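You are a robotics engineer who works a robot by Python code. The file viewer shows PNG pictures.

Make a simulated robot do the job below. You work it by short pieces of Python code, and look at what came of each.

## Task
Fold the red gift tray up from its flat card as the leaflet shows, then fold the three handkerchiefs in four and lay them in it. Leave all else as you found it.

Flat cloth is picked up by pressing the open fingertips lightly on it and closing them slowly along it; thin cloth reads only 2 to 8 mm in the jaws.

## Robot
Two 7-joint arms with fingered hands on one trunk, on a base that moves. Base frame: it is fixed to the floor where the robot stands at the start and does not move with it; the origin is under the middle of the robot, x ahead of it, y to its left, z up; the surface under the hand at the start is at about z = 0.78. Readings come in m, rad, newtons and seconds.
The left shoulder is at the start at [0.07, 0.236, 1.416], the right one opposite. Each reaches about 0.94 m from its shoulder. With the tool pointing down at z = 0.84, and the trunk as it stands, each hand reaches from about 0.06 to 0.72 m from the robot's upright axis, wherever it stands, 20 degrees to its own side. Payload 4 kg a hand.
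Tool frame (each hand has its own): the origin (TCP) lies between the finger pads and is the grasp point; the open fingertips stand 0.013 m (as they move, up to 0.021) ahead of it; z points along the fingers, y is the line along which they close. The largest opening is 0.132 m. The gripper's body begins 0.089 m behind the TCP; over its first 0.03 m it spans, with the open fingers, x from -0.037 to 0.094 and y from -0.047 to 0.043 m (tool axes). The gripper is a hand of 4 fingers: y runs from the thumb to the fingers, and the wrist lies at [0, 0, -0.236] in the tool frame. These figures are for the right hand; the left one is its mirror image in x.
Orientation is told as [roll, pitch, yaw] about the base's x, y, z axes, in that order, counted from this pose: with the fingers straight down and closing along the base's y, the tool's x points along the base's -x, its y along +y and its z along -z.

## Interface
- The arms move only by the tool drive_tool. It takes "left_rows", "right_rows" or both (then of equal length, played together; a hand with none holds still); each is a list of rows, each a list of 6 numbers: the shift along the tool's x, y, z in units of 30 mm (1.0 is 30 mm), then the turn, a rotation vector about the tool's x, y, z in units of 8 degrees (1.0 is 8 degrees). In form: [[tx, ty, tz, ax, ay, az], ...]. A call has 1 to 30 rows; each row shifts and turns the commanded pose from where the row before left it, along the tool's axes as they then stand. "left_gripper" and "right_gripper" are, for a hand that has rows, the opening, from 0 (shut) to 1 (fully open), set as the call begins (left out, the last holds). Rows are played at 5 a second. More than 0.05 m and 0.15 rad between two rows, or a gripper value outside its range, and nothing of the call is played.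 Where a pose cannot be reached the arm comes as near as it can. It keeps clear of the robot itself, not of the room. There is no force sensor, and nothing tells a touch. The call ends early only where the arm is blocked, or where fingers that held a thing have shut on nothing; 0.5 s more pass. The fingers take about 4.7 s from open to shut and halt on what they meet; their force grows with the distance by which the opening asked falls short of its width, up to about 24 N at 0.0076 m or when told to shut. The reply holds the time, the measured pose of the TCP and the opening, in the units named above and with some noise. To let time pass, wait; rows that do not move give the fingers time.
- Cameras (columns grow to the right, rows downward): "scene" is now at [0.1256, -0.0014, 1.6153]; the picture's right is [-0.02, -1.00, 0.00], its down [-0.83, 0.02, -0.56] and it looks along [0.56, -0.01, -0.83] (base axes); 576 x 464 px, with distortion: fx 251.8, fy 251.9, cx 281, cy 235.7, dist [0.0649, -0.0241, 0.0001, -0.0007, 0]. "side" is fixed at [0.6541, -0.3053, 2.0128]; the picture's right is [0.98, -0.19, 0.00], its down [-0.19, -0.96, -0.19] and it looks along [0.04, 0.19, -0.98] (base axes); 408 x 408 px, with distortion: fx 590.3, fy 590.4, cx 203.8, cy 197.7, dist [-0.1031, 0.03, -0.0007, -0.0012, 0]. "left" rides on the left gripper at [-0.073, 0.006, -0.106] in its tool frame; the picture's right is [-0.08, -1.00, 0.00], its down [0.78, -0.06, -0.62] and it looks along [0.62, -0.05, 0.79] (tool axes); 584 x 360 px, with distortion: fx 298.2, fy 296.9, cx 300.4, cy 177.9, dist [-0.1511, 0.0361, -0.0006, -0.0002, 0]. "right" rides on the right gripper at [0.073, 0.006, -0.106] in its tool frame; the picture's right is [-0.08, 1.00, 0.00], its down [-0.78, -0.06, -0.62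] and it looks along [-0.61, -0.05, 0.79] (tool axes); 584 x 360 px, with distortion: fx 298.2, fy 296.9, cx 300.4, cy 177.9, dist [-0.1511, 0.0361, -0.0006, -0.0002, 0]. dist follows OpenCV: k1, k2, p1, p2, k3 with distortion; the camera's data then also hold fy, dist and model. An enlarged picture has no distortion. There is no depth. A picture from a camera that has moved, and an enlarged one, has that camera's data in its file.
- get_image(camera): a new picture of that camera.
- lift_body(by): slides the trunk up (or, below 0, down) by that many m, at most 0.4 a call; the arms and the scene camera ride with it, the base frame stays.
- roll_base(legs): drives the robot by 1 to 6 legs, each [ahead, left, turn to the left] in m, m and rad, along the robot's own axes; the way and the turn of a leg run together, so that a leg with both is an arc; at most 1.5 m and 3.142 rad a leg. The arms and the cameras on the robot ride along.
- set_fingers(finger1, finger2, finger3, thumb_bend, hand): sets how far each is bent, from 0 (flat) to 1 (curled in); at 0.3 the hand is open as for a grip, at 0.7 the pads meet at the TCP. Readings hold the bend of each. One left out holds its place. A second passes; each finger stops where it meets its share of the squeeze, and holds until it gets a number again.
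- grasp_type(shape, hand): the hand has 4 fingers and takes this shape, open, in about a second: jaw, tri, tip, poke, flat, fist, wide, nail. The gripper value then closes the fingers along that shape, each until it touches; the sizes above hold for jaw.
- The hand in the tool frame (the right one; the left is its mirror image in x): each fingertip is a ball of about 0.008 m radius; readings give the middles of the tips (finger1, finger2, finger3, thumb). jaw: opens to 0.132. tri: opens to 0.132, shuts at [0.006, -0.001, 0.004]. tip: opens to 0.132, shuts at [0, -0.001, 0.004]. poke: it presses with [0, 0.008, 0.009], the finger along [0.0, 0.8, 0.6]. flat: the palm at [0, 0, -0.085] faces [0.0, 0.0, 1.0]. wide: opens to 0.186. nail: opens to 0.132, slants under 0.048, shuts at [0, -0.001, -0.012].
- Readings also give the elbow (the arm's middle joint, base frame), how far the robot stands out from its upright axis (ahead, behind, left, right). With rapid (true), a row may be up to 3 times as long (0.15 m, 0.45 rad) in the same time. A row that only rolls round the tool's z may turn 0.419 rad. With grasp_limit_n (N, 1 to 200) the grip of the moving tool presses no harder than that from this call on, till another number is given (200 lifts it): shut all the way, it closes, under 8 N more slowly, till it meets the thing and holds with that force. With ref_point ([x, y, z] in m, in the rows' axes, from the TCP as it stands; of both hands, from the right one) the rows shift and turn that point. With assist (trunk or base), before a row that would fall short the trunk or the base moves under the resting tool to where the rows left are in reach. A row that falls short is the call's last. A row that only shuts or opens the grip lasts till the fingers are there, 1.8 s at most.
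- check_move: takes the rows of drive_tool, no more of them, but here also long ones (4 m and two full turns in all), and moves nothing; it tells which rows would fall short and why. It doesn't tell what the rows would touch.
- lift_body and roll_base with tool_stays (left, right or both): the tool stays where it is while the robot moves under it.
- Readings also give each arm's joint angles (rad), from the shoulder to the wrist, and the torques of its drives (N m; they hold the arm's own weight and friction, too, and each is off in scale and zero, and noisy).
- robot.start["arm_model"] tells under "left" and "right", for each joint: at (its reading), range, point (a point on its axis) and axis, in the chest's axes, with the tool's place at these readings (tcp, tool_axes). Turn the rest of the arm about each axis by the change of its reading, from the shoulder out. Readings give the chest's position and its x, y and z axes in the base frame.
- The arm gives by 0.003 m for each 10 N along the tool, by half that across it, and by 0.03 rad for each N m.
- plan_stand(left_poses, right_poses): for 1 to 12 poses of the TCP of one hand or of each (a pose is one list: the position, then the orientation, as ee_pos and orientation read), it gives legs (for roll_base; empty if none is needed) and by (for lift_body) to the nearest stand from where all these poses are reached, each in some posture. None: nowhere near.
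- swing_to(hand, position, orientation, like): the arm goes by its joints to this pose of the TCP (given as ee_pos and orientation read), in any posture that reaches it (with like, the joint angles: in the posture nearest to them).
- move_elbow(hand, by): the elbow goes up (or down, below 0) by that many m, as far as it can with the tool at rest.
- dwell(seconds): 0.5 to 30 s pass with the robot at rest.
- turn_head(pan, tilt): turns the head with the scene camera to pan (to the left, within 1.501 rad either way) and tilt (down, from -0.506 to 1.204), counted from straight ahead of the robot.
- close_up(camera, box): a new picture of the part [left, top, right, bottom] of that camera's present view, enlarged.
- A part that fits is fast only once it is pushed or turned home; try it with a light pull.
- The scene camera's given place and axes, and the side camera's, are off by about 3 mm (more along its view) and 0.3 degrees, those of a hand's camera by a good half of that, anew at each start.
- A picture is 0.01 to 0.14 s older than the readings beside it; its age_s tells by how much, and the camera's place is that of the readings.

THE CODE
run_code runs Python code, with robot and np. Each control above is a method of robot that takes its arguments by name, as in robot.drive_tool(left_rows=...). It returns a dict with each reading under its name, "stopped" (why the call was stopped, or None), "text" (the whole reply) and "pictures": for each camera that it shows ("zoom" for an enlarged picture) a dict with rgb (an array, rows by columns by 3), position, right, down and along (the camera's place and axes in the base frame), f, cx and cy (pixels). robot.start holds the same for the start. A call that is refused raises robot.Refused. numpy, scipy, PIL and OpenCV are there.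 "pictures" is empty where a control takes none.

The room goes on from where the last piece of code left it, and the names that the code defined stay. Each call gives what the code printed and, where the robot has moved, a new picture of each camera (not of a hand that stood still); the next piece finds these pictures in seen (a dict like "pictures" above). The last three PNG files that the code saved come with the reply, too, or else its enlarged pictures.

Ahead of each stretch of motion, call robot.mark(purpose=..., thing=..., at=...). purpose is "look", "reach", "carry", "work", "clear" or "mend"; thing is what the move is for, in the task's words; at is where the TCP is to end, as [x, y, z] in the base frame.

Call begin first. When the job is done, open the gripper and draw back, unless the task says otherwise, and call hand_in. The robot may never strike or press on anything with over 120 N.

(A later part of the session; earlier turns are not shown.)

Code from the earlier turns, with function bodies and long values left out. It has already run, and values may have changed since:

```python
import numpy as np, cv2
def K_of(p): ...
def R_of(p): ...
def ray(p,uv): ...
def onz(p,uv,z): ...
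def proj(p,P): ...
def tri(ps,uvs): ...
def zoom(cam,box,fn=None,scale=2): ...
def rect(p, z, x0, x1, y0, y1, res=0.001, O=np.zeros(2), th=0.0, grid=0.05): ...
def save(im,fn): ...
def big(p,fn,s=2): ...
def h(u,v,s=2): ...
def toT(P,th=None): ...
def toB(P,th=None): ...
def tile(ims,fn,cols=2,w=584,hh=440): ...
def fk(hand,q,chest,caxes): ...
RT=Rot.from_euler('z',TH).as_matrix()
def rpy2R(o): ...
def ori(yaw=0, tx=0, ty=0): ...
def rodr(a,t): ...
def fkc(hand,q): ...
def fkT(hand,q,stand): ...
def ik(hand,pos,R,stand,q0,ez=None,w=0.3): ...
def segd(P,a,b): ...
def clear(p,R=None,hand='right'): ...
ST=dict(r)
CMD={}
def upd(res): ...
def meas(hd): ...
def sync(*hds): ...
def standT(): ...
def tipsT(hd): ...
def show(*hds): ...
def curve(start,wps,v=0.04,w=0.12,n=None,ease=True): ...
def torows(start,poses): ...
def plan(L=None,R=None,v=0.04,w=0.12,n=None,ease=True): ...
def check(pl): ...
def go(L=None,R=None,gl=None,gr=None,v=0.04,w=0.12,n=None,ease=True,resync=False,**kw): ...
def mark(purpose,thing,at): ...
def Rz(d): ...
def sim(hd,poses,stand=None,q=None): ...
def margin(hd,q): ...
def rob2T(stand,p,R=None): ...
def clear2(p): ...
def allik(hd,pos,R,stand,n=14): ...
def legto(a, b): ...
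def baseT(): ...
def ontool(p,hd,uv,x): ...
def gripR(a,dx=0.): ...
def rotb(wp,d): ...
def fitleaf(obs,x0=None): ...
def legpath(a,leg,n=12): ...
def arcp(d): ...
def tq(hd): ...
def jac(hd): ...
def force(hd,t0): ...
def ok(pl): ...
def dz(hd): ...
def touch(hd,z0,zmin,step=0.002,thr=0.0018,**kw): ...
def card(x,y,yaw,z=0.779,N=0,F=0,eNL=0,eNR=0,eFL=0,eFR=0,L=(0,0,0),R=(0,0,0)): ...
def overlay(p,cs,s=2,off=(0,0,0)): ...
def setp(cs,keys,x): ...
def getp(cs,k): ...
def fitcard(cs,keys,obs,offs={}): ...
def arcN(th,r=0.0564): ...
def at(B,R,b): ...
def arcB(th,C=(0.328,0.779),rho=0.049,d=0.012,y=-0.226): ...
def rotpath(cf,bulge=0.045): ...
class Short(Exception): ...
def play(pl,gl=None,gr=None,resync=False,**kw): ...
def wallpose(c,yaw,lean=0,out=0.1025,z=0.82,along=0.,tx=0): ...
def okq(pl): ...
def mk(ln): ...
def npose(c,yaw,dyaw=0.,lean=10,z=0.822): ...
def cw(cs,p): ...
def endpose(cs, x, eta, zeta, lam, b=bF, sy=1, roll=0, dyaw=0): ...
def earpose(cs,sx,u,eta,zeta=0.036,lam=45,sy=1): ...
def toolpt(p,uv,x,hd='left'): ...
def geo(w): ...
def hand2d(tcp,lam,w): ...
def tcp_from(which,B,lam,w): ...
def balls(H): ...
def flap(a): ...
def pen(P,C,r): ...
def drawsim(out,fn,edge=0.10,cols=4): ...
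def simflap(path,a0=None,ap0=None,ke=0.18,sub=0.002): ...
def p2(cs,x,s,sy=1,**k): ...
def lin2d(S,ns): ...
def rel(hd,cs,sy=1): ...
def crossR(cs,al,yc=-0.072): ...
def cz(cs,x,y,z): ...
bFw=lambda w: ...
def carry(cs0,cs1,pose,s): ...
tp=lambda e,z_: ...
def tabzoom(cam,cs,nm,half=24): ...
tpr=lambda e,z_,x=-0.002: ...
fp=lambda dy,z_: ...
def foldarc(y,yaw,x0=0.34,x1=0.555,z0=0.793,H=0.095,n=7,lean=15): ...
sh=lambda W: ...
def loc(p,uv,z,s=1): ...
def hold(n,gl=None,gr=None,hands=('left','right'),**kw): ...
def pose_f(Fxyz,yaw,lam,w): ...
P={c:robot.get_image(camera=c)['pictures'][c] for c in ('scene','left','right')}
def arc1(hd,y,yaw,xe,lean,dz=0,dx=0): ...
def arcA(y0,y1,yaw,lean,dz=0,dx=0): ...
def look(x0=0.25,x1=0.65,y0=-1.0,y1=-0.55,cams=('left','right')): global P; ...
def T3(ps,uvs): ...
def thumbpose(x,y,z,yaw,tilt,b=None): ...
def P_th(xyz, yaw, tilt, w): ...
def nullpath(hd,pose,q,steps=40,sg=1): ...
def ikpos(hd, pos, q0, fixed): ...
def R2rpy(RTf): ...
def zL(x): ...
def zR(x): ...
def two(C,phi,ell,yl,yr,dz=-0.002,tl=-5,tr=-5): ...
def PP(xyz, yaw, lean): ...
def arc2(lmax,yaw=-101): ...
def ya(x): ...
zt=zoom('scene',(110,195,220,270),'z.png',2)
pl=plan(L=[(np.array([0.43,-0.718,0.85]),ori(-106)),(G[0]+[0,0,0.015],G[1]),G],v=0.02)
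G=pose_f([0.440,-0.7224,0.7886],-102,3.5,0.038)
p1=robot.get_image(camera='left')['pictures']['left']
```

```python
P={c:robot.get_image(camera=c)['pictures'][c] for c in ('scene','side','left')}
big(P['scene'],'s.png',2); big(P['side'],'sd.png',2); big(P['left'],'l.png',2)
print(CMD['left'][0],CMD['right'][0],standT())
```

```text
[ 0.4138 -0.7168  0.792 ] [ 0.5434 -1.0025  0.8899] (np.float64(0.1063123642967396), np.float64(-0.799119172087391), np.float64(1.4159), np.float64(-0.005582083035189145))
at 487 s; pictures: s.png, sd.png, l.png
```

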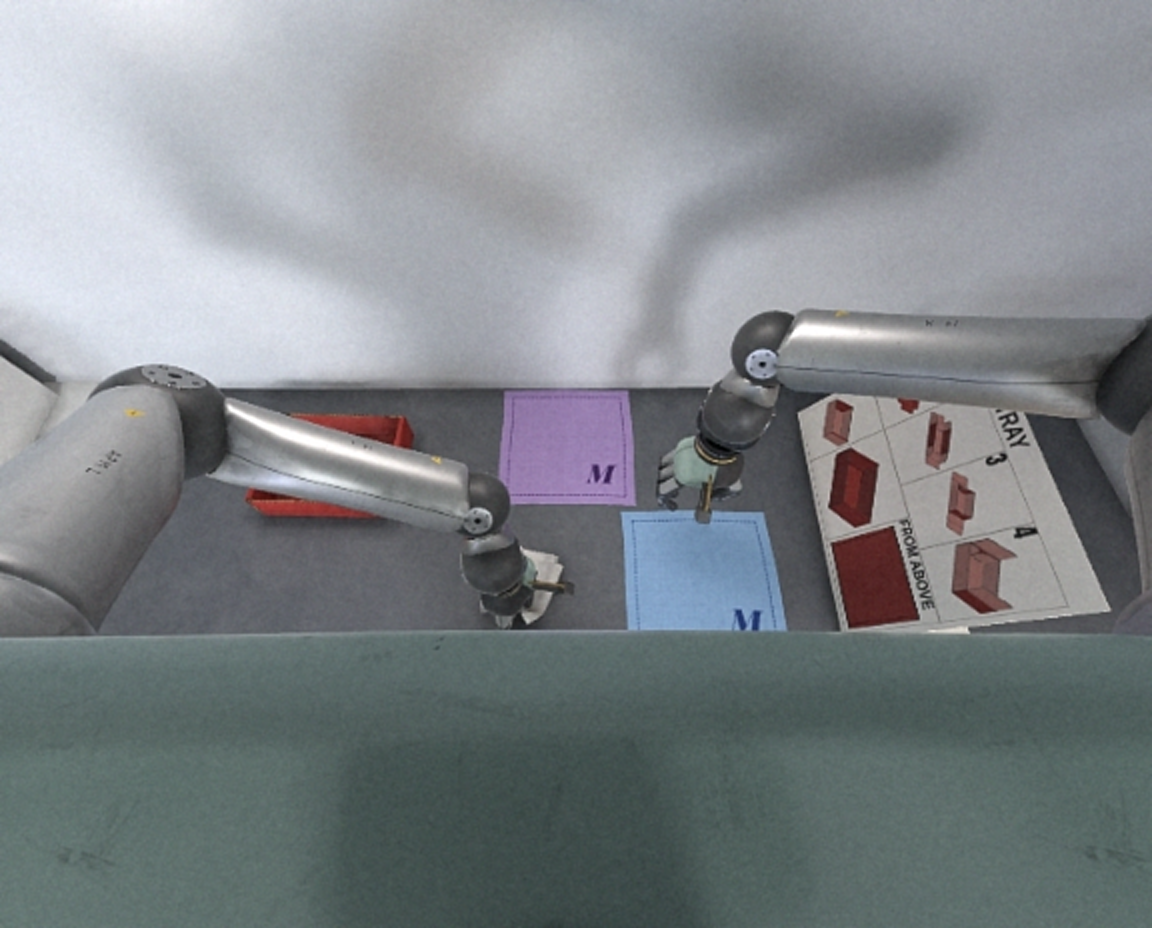

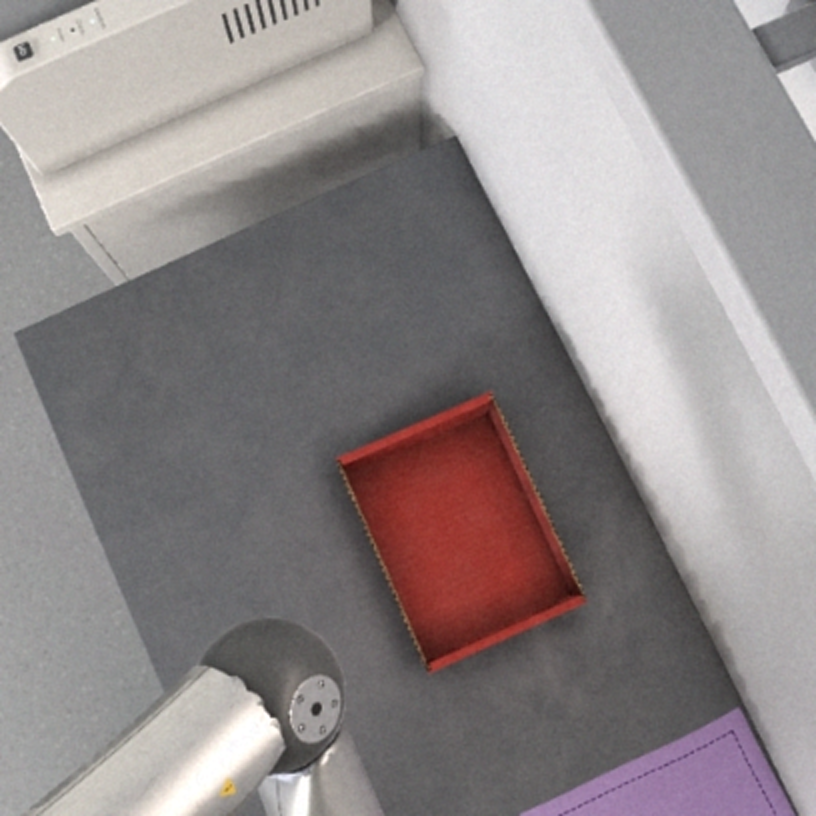

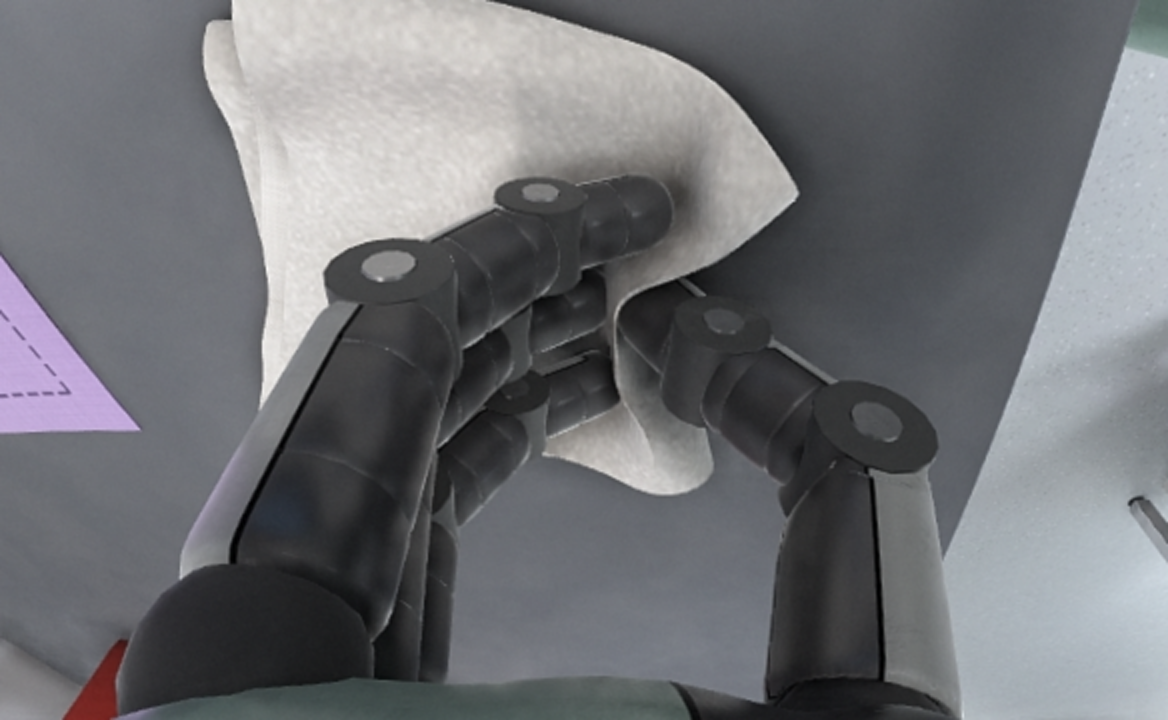

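```python
mark('carry','folded white handkerchief',(0.644,-0.39,0.80))
p0,R0_=CMD['left']
try:
    go(L=[(p0+np.array([0.004,0,0.022]),R0_)],v=0.008)
except Short as e: print(e)
show('left'); print([k for k in ST.keys()]); print(ST.get('left_finger_bends'))
P={c:robot.get_image(camera=c)['pictures'][c] for c in ('scene','left')}
big(P['left'],'l.png',2)
```

```text
t 488.1 stopped None stand [ 0.107 -0.799  1.416 -0.006]
left T [ 0.4179 -0.7172  0.8133] d [ 0.1 -0.4 -0.7] dR [ 0.1  0.1 -0.2] z [ 0.06 -0.01 -1.  ] y [ 0.98 -0.21  0.06] w 0.0 jaw
   q [ 1.08  0.4  -2.03  1.86 -1.02 -0.67  2.75] tq [10.11 -0.35  8.58  5.7  -0.05  0.11 -0.03] elb [ 0.46 -0.46  1.25]
['stopped', 'text', 'clock', 'left_ee_pos', 'left_orientation', 'left_gripper_width', 'left_shape', 'left_bend', 'left_fingertips', 'left_joint angles', 'left_joint torques', 'left_elbow', 'right_ee_pos', 'right_orientation', 'right_gripper_width', 'right_shape', 'right_bend', 'right_fingertips', 'right_joint angles', 'right_joint torques', 'right_elbow', 'trunk travel left (down, up)', 'robot x, y, heading', 'stands out', 'chest position', 'chest axes', 'head pan, tilt', 'pictures', "left joints allow a turn about the tool's z of", "right joints allow a turn about the tool's z of", 'left hand out of reach, approached as far as the arm can', 'taken', 'stopped in row 4 (left hand)']
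None
at 488 s; pictures: scene, left, side, l.png
```

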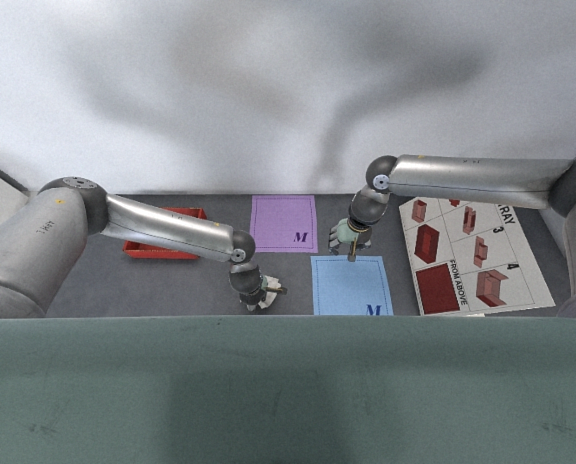

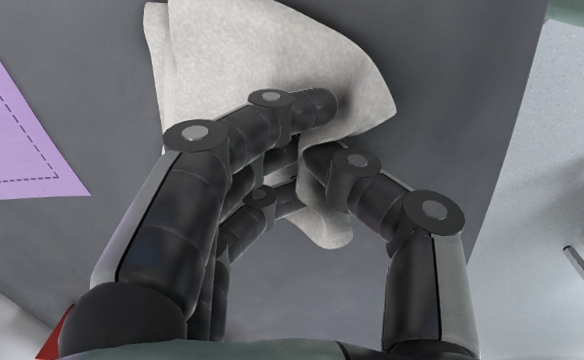

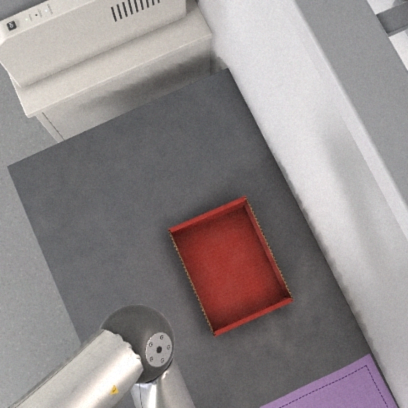

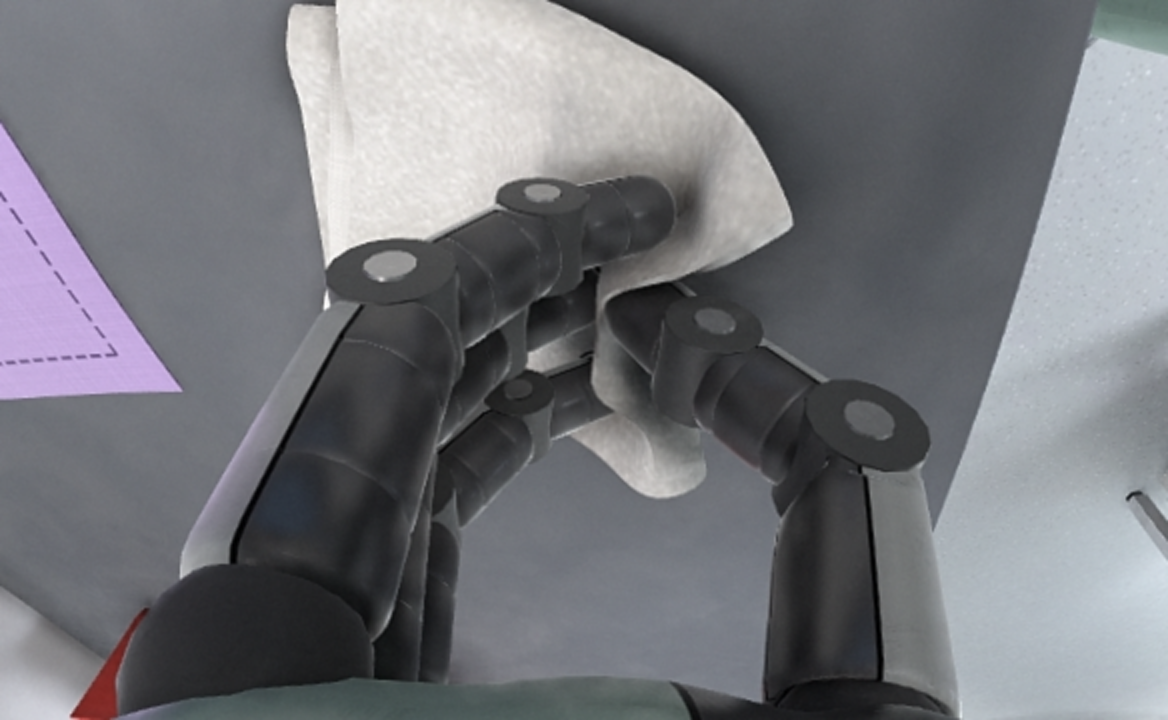

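```python
print(ST['left_bend'])
upd(robot.set_fingers(finger1=0.66,finger3=0.66,hand='left'))
print(ST['left_bend'],ST['left_gripper_width'])
wps=[PP([0.45,-0.72,0.89],-104,-3),PP([0.49,-0.70,0.96],-120,-3),PP([0.58,-0.58,0.975],-155,-8),PP([0.644,-0.485,0.965],-180,-15)]
pl=plan(L=wps,v=0.025,w=0.1)
print(len(pl['left']),okq(pl))
for q,ep,er,pts in sim('left',pl['left'][::3]+[pl['left'][-1]]): print(np.round(q,2),round(ep,4),round(er,3),np.round(pts[3],2))
P={c:robot.get_image(camera=c)['pictures'][c] for c in ('scene','left')}
big(P['left'],'l.png',2)
```

```text
[0.76, 0.7, 0.74, 0.68]
[0.69, 0.7, 0.66, 0.69] 0.0148
19 (True, '')
[ 1.1   0.4  -2.01  1.88 -1.05 -0.65  2.77] 0.0 0.0 [ 0.46 -0.46  1.25]
[ 1.24  0.42 -1.94  1.99 -1.21 -0.53  2.86] 0.0 0.0 [ 0.48 -0.45  1.3 ]
[ 1.39  0.5  -1.87  2.07 -1.27 -0.36  2.64] 0.0 0.0 [ 0.49 -0.43  1.35]
[ 1.45  0.66 -1.88  2.04 -1.19 -0.29  2.15] 0.0 0.0 [ 0.47 -0.38  1.37]
[ 1.51  0.84 -1.91  1.95 -1.09 -0.18  1.58] 0.0 0.0 [ 0.43 -0.33  1.39]
[ 1.54  0.94 -1.96  1.76 -1.    0.01  1.04] 0.0 0.0 [ 0.41 -0.3   1.4 ]
[ 1.55  0.93 -2.02  1.51 -0.96  0.23  0.62] 0.0 0.0 [ 0.41 -0.3   1.4 ]
[ 1.55  0.93 -2.02  1.51 -0.96  0.23  0.62] 0.0 0.0 [ 0.41 -0.3   1.4 ]
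at 489 s; pictures: scene, left, side, l.png
```

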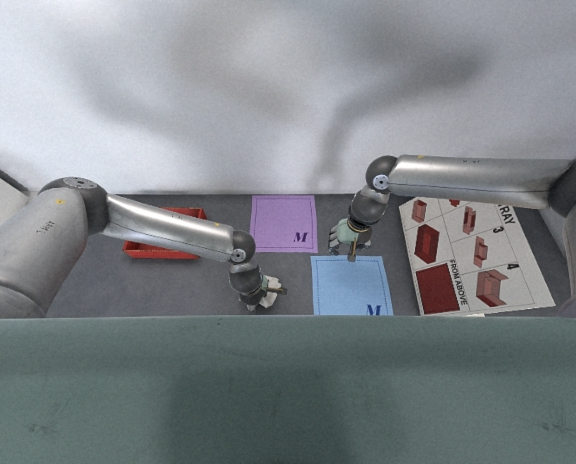

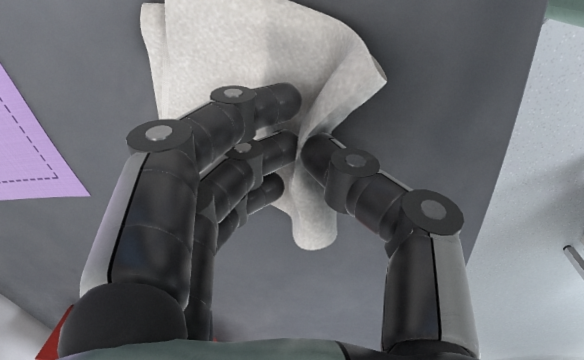

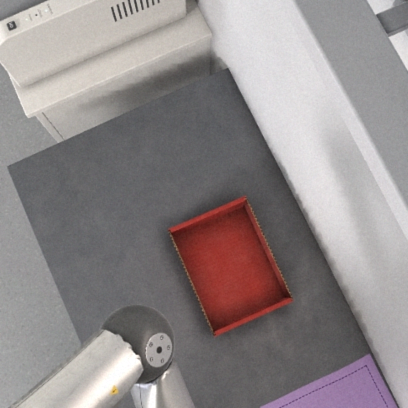

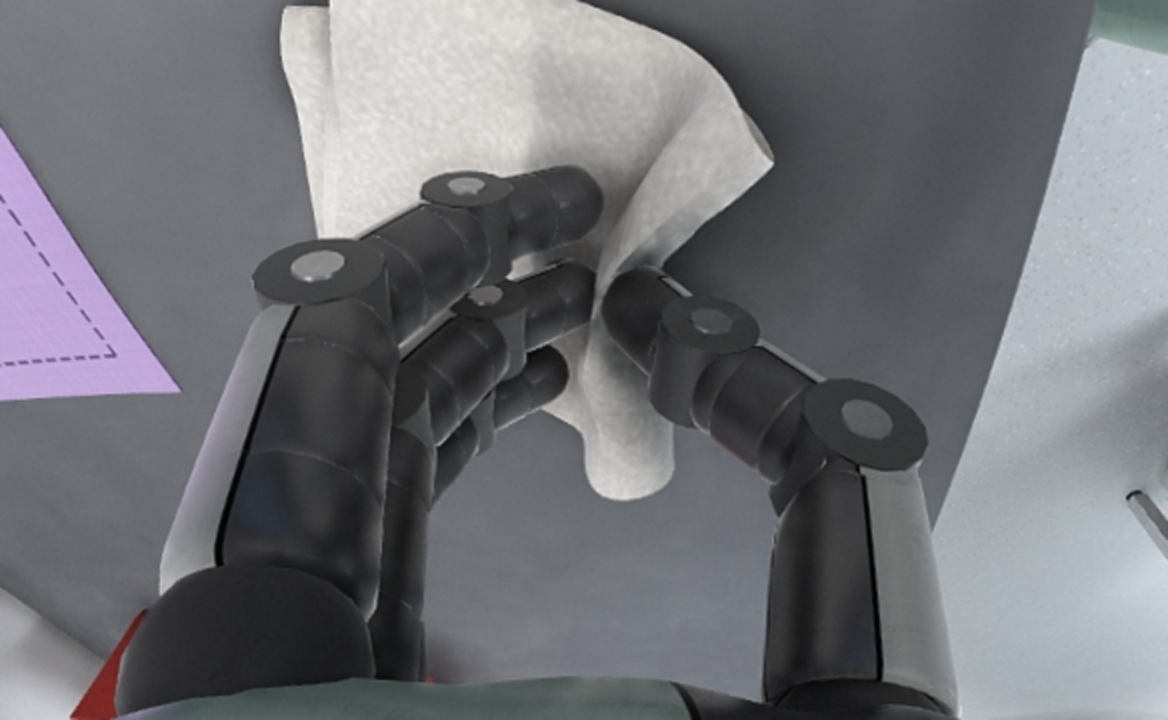

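```python
wps=[PP([0.452,-0.722,0.885],-104,-3),PP([0.485,-0.705,0.955],-118,-3)]
try: go(L=wps,v=0.018,w=0.1)
except Short as e: print(e)
show('left'); print(ST['left_bend'])
P={c:robot.get_image(camera=c)['pictures'][c] for c in ('scene','left','right')}
big(P['left'],'l.png',2); z=zoom('scene',(200,220,330,330),'z.png',1); big(P['right'],'r.png',2)
```

```text
t 492.0 stopped None stand [ 0.108 -0.799  1.416 -0.006]
left T [ 0.4861 -0.7059  0.959 ] d [ 0.4 -0.6 -0.5] dR [-0.1  0.1 -0. ] z [ 0.04 -0.03 -1.  ] y [ 0.88 -0.47  0.05] w 0.018 fingers
   q [ 1.4   0.49 -1.87  2.07 -1.27 -0.36  2.64] tq [12.03  0.12 10.33  2.57 -0.05  0.22 -0.15] elb [ 0.49 -0.43  1.35]
[0.66, 0.7, 0.66, 0.69]
at 492 s; pictures: scene, left, side, l.png, z.png, r.png
```

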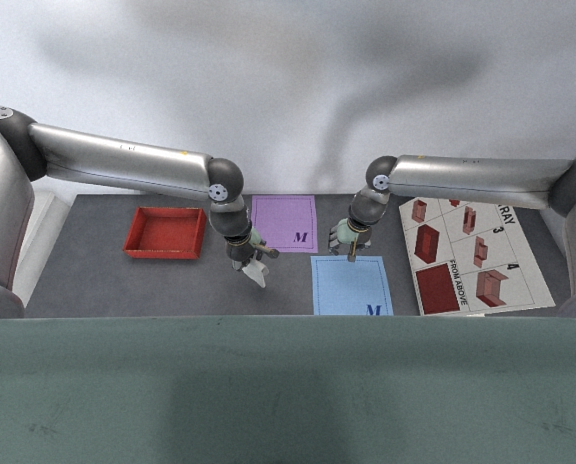

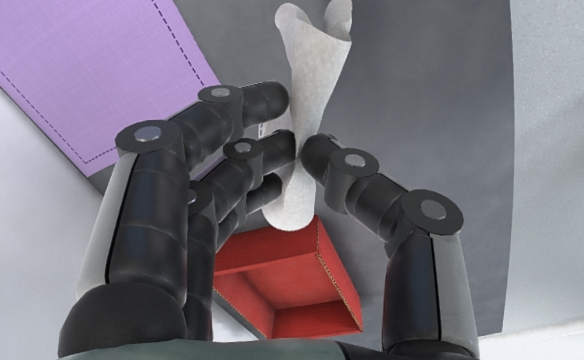

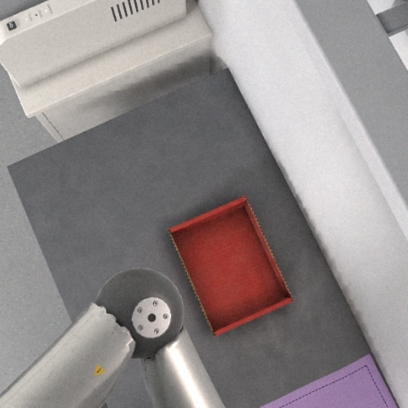

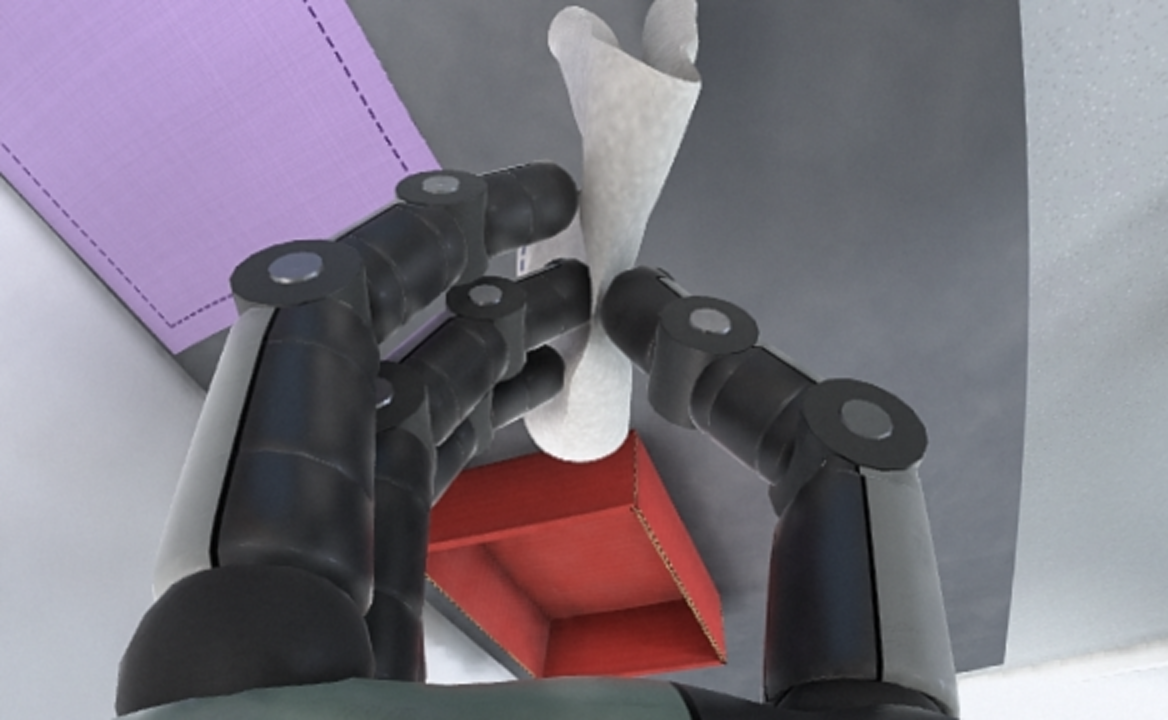

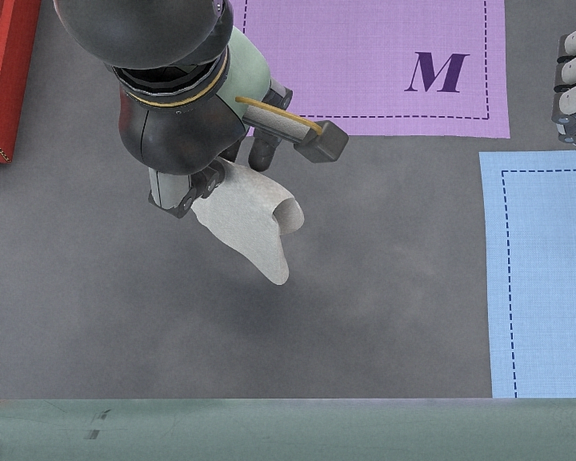

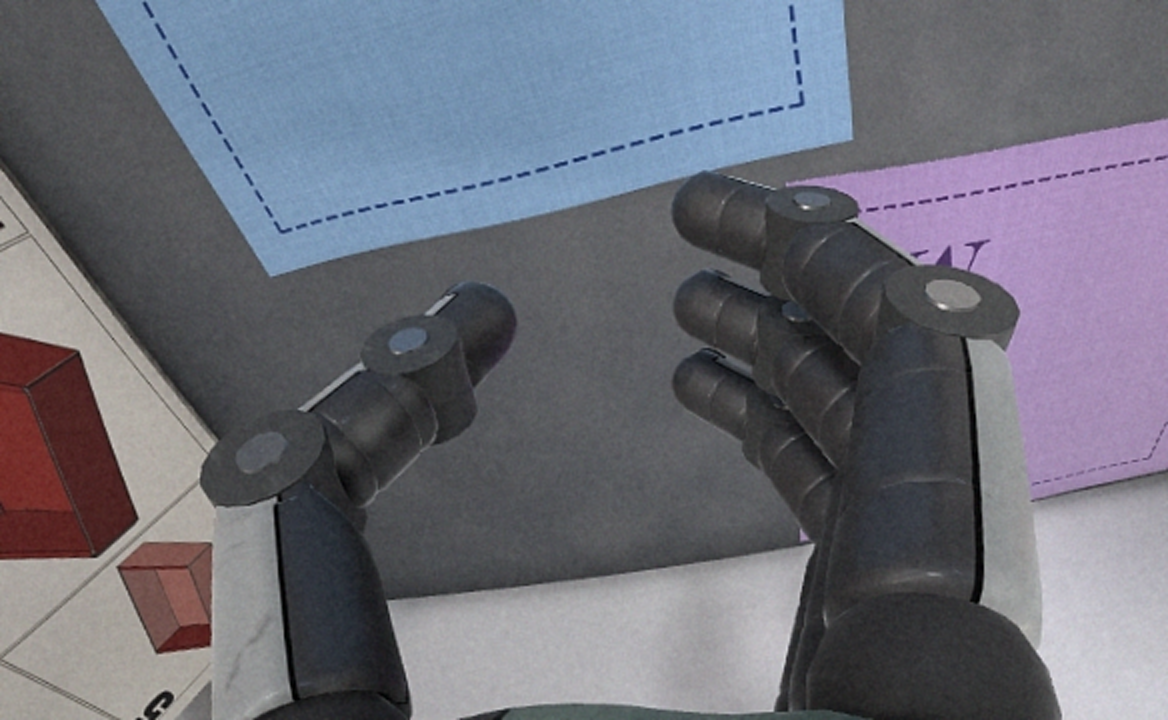

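```python
wps=[PP([0.54,-0.63,0.985],-142,-6),PP([0.61,-0.525,0.985],-168,-10),PP([0.644,-0.462,0.965],-180,-14)]
try: go(L=wps,v=0.025,w=0.1)
except Short as e: print(e)
show('left'); print(ST['left_bend'])
P={c:robot.get_image(camera=c)['pictures'][c] for c in ('scene','left','side')}
big(P['left'],'l.png',2); z=zoom('scene',(110,160,250,280),'z.png',2); z2=zoom('side',(140,170,320,350),'z2.png',2)
```

```text
t 496.3 stopped None stand [ 0.108 -0.797  1.416 -0.006]
left T [ 0.6448 -0.462   0.9679] d [ 0.8 -0.1 -1.7] dR [-0.2  0.1  0.1] z [-0.   -0.25 -0.97] y [ 0.   -0.97  0.25] w 0.0177 fingers
   q [ 1.54  0.96 -1.98  1.49 -1.    0.22  0.56] tq [12.43 -0.34 11.33 -0.76  0.35  0.28 -0.04] elb [ 0.4 -0.3  1.4]
[0.66, 0.7, 0.66, 0.69]
at 497 s; pictures: scene, left, side, l.png, z.png, z2.png
```

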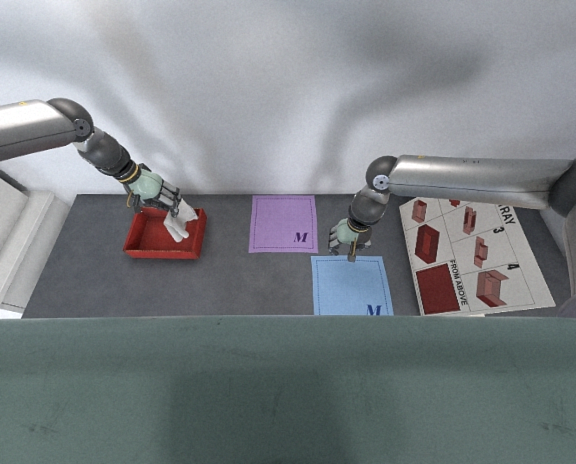

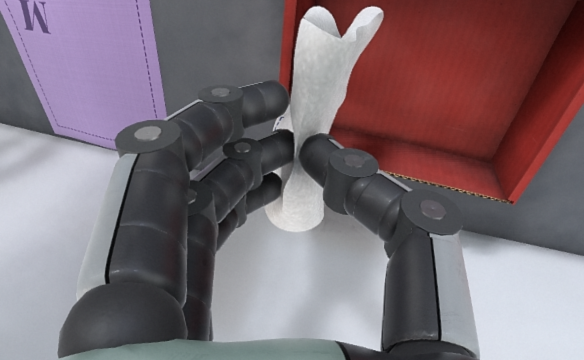

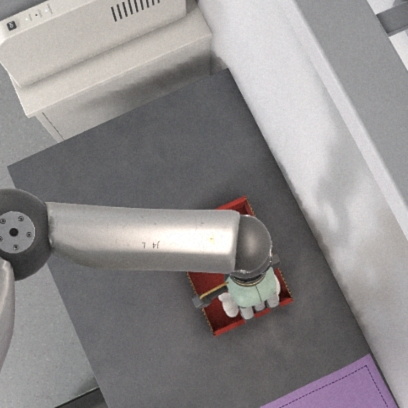

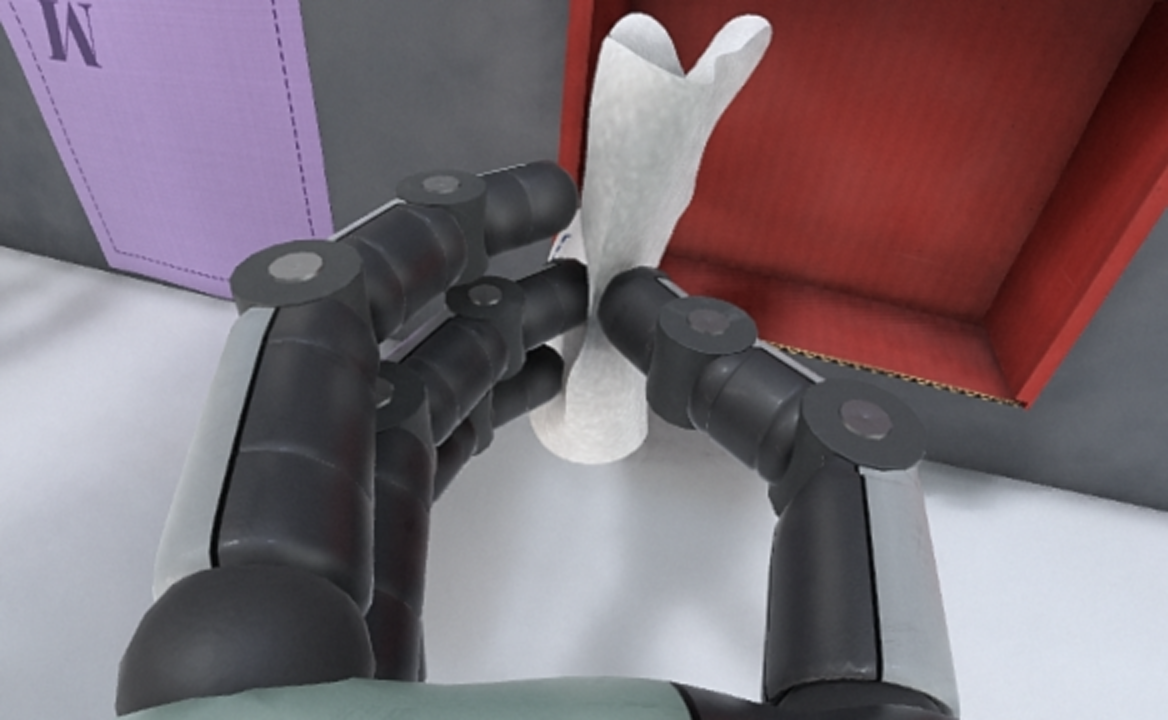

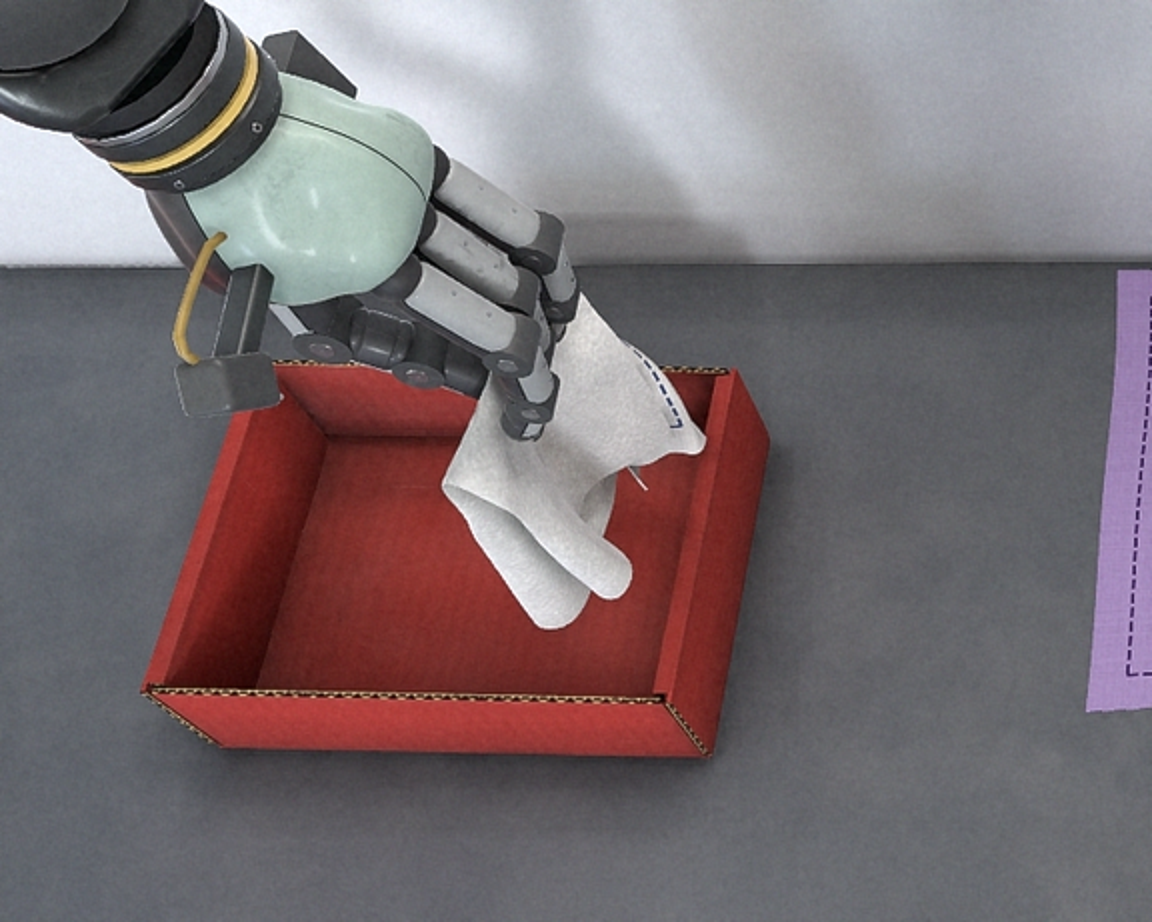

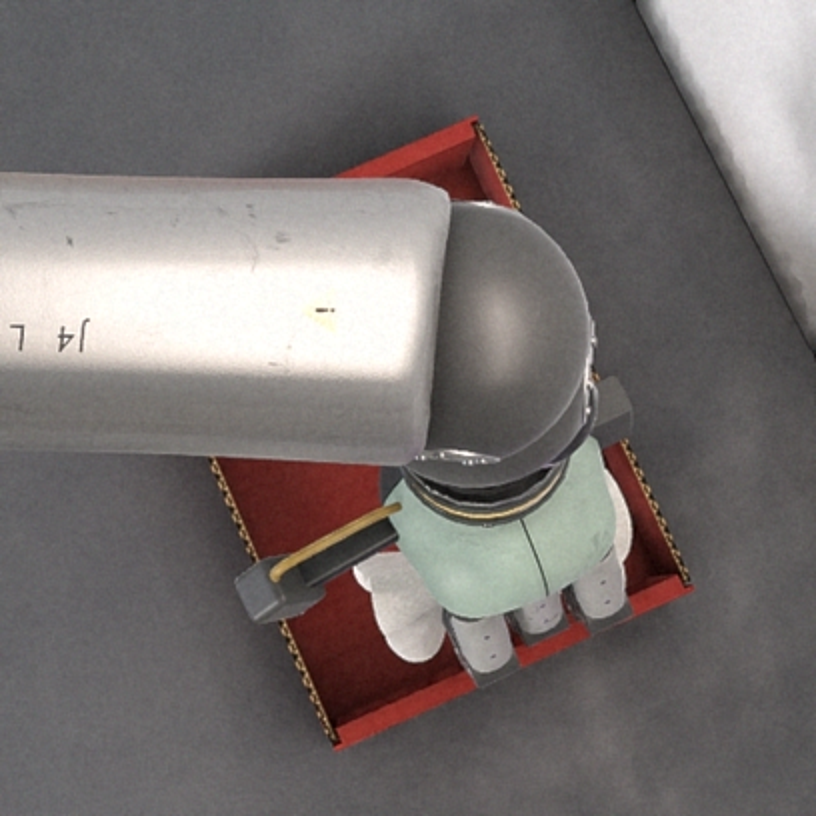

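```python
def T3(ps,uvs,ss):
    X,e=tri(ps,[np.array(h(*uv,s=s)).reshape(-1) for uv,s in zip(uvs,ss)]); return np.round(RT.T@X,4),np.round(e,4)
print('top near',T3([z,P['left']],[(612,590),(640,18)],[2,2]))
print('low near',T3([z,P['left']],[(548,622),(752,20)],[2,2]))
print('fold near',T3([z,P['left']],[(443,487),(608,38)],[2,2]))
print('far corner',T3([z,P['left']],[(703,450),(552,260)],[2,2]))
for uv in [(663,697),(727,372),(160,690)]: print(loc(z,uv,0.842,2))
```

```text
top near (array([ 0.6002, -0.483 ,  0.8501]), array([0.0013, 0.0013]))
low near (array([ 0.5983, -0.4455,  0.8227]), array([0.0011, 0.0011]))
fold near (array([ 0.5863, -0.4641,  0.9713]), array([0.0022, 0.0022]))
far corner (array([ 0.6892, -0.5092,  0.8457]), array([0.0126, 0.0126]))
[ 0.5542 -0.5105  0.842 ]
[ 0.7189 -0.5151  0.842 ]
[ 0.5582 -0.2945  0.842 ]
at 497 s; pictures: none, as the robot has not moved
```

```python
wps=[PP([0.646,-0.460,0.940],-180,-14),PP([0.646,-0.484,0.922],-180,-14),PP([0.646,-0.478,0.905],-180,-15),PP([0.646,-0.452,0.878],-180,-16)]
try: go(L=wps,v=0.012,w=0.1)
except Short as e: print(e)
show('left')
P={c:robot.get_image(camera=c)['pictures'][c] for c in ('scene','left','side')}
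big(P['left'],'l.png',2); z=zoom('scene',(110,180,230,280),'z.png',2); z2=zoom('side',(140,170,320,350),'z2.png',2)
```

```text
t 499.4 stopped None stand [ 0.108 -0.798  1.416 -0.006]
left T [ 0.6468 -0.4522  0.8811] d [ 0.8 -0.4 -1.5] dR [0.2 0.2 0. ] z [-0.   -0.27 -0.96] y [ 0.   -0.96  0.27] w 0.0177 fingers
   q [ 1.36  0.86 -2.02  1.28 -0.82  0.28  0.48] tq [13.15  2.44  9.89 -0.55  0.25  0.31 -0.06] elb [ 0.41 -0.32  1.35]
at 499 s; pictures: scene, left, side, l.png, z.png, z2.png
```

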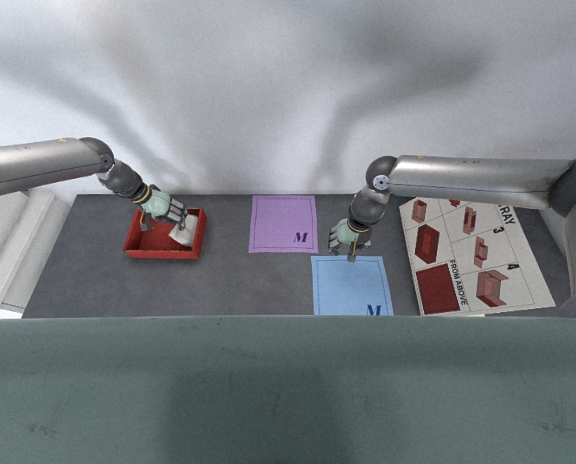

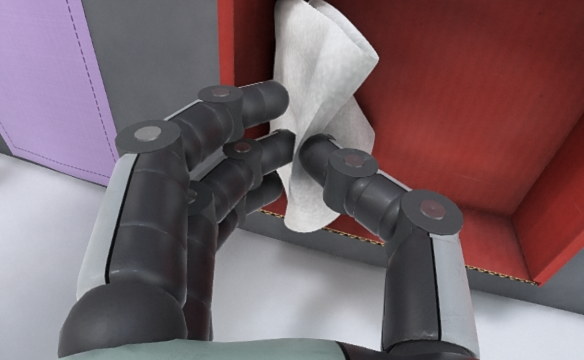

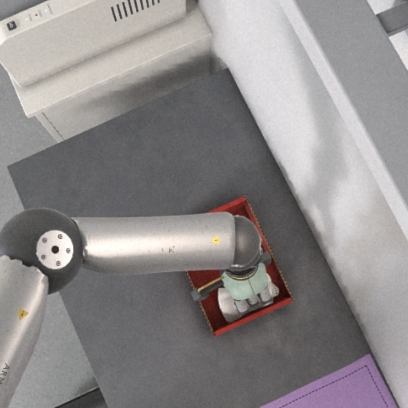

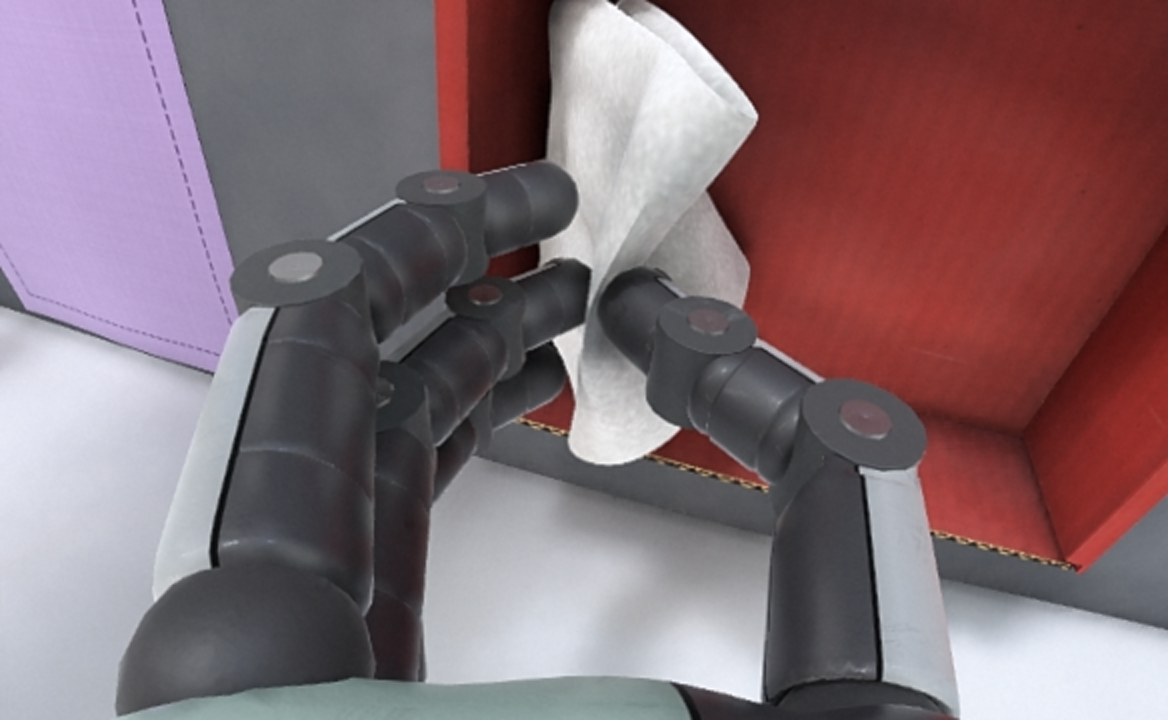

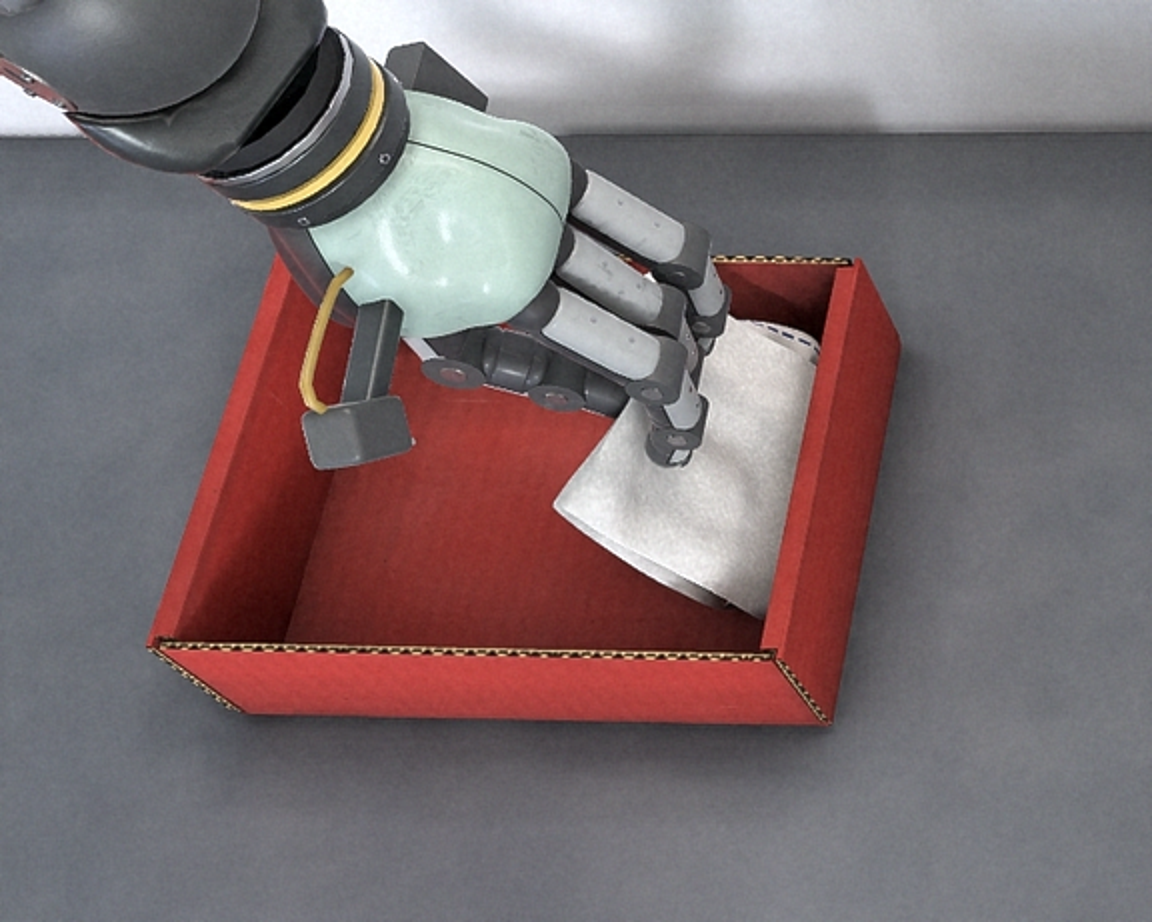

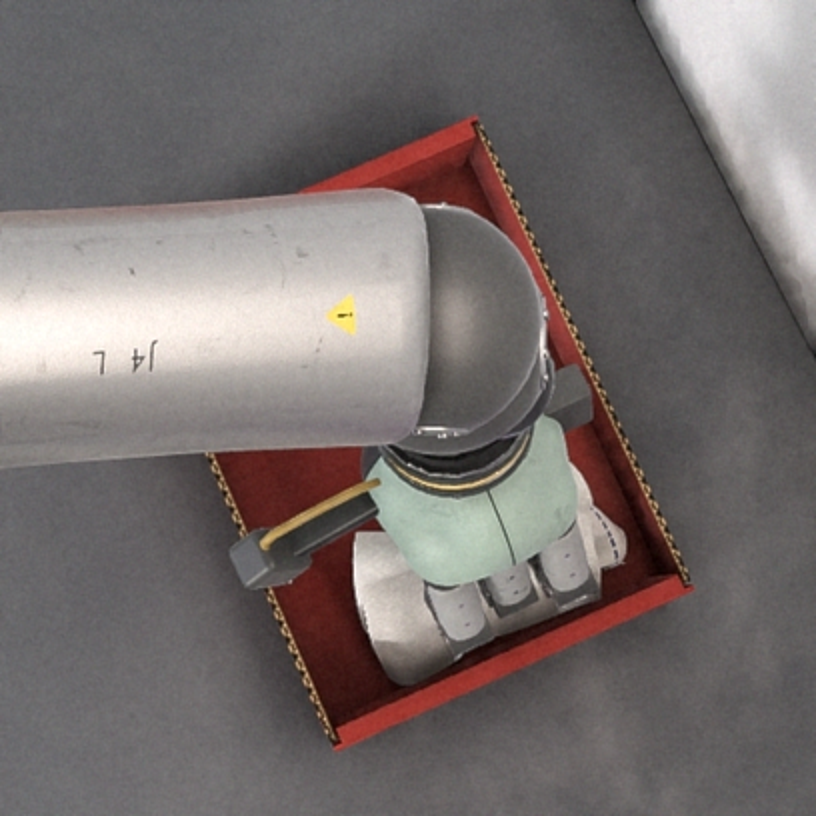

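```python
zl=zoom('left',(250,0,430,200),'zl.png',2)
for uv in [(748,262),(708,190),(742,312)]: print(loc(P['left'],uv,0.783,2),loc(P['left'],uv,0.80,2))
```

```text
[ 0.6756 -0.4213  0.783 ] [ 0.6671 -0.4219  0.8   ]
[ 0.6512 -0.4407  0.783 ] [ 0.6448 -0.4397  0.8   ]
[ 0.6973 -0.4188  0.783 ] [ 0.6869 -0.4196  0.8   ]
at 499 s; pictures: zl.png
```

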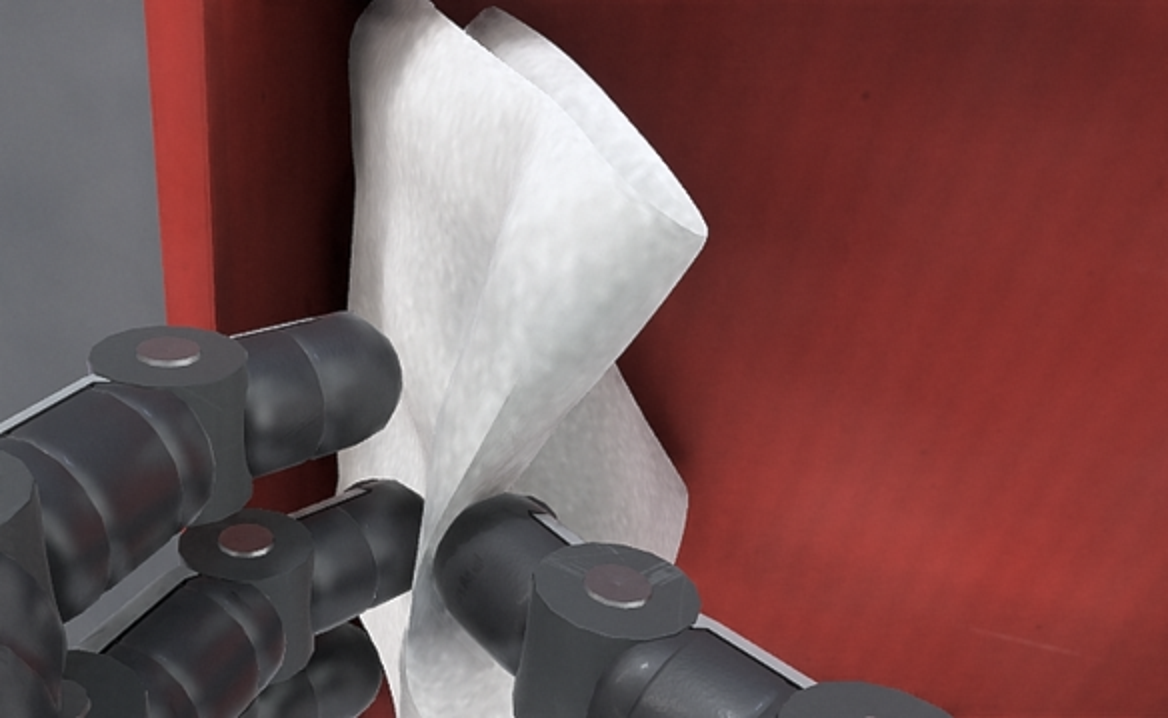

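```python
wps=[PP([0.646,-0.420,0.872],-180,-16),PP([0.646,-0.392,0.856],-180,-16)]
try: go(L=wps,v=0.012,w=0.1)
except Short as e: print(e)
show('left')
P={c:robot.get_image(camera=c)['pictures'][c] for c in ('scene','left','side')}
big(P['left'],'l.png',2); z=zoom('scene',(110,180,230,280),'z.png',2); z2=zoom('side',(140,170,320,350),'z2.png',2)
```

```text
t 501.1 stopped None stand [ 0.108 -0.797  1.416 -0.006]
left T [ 0.6469 -0.392   0.8594] d [ 0.9 -0.3 -1.2] dR [0.2 0.2 0.1] z [-0.   -0.27 -0.96] y [ 0.   -0.96  0.27] w 0.0177 fingers
   q [ 1.31  0.86 -2.05  1.09 -0.79  0.39  0.35] tq [12.62  2.29  8.18 -2.64  0.29  0.39 -0.25] elb [ 0.41 -0.32  1.34]
at 501 s; pictures: scene, left, side, l.png, z.png, z2.png
```

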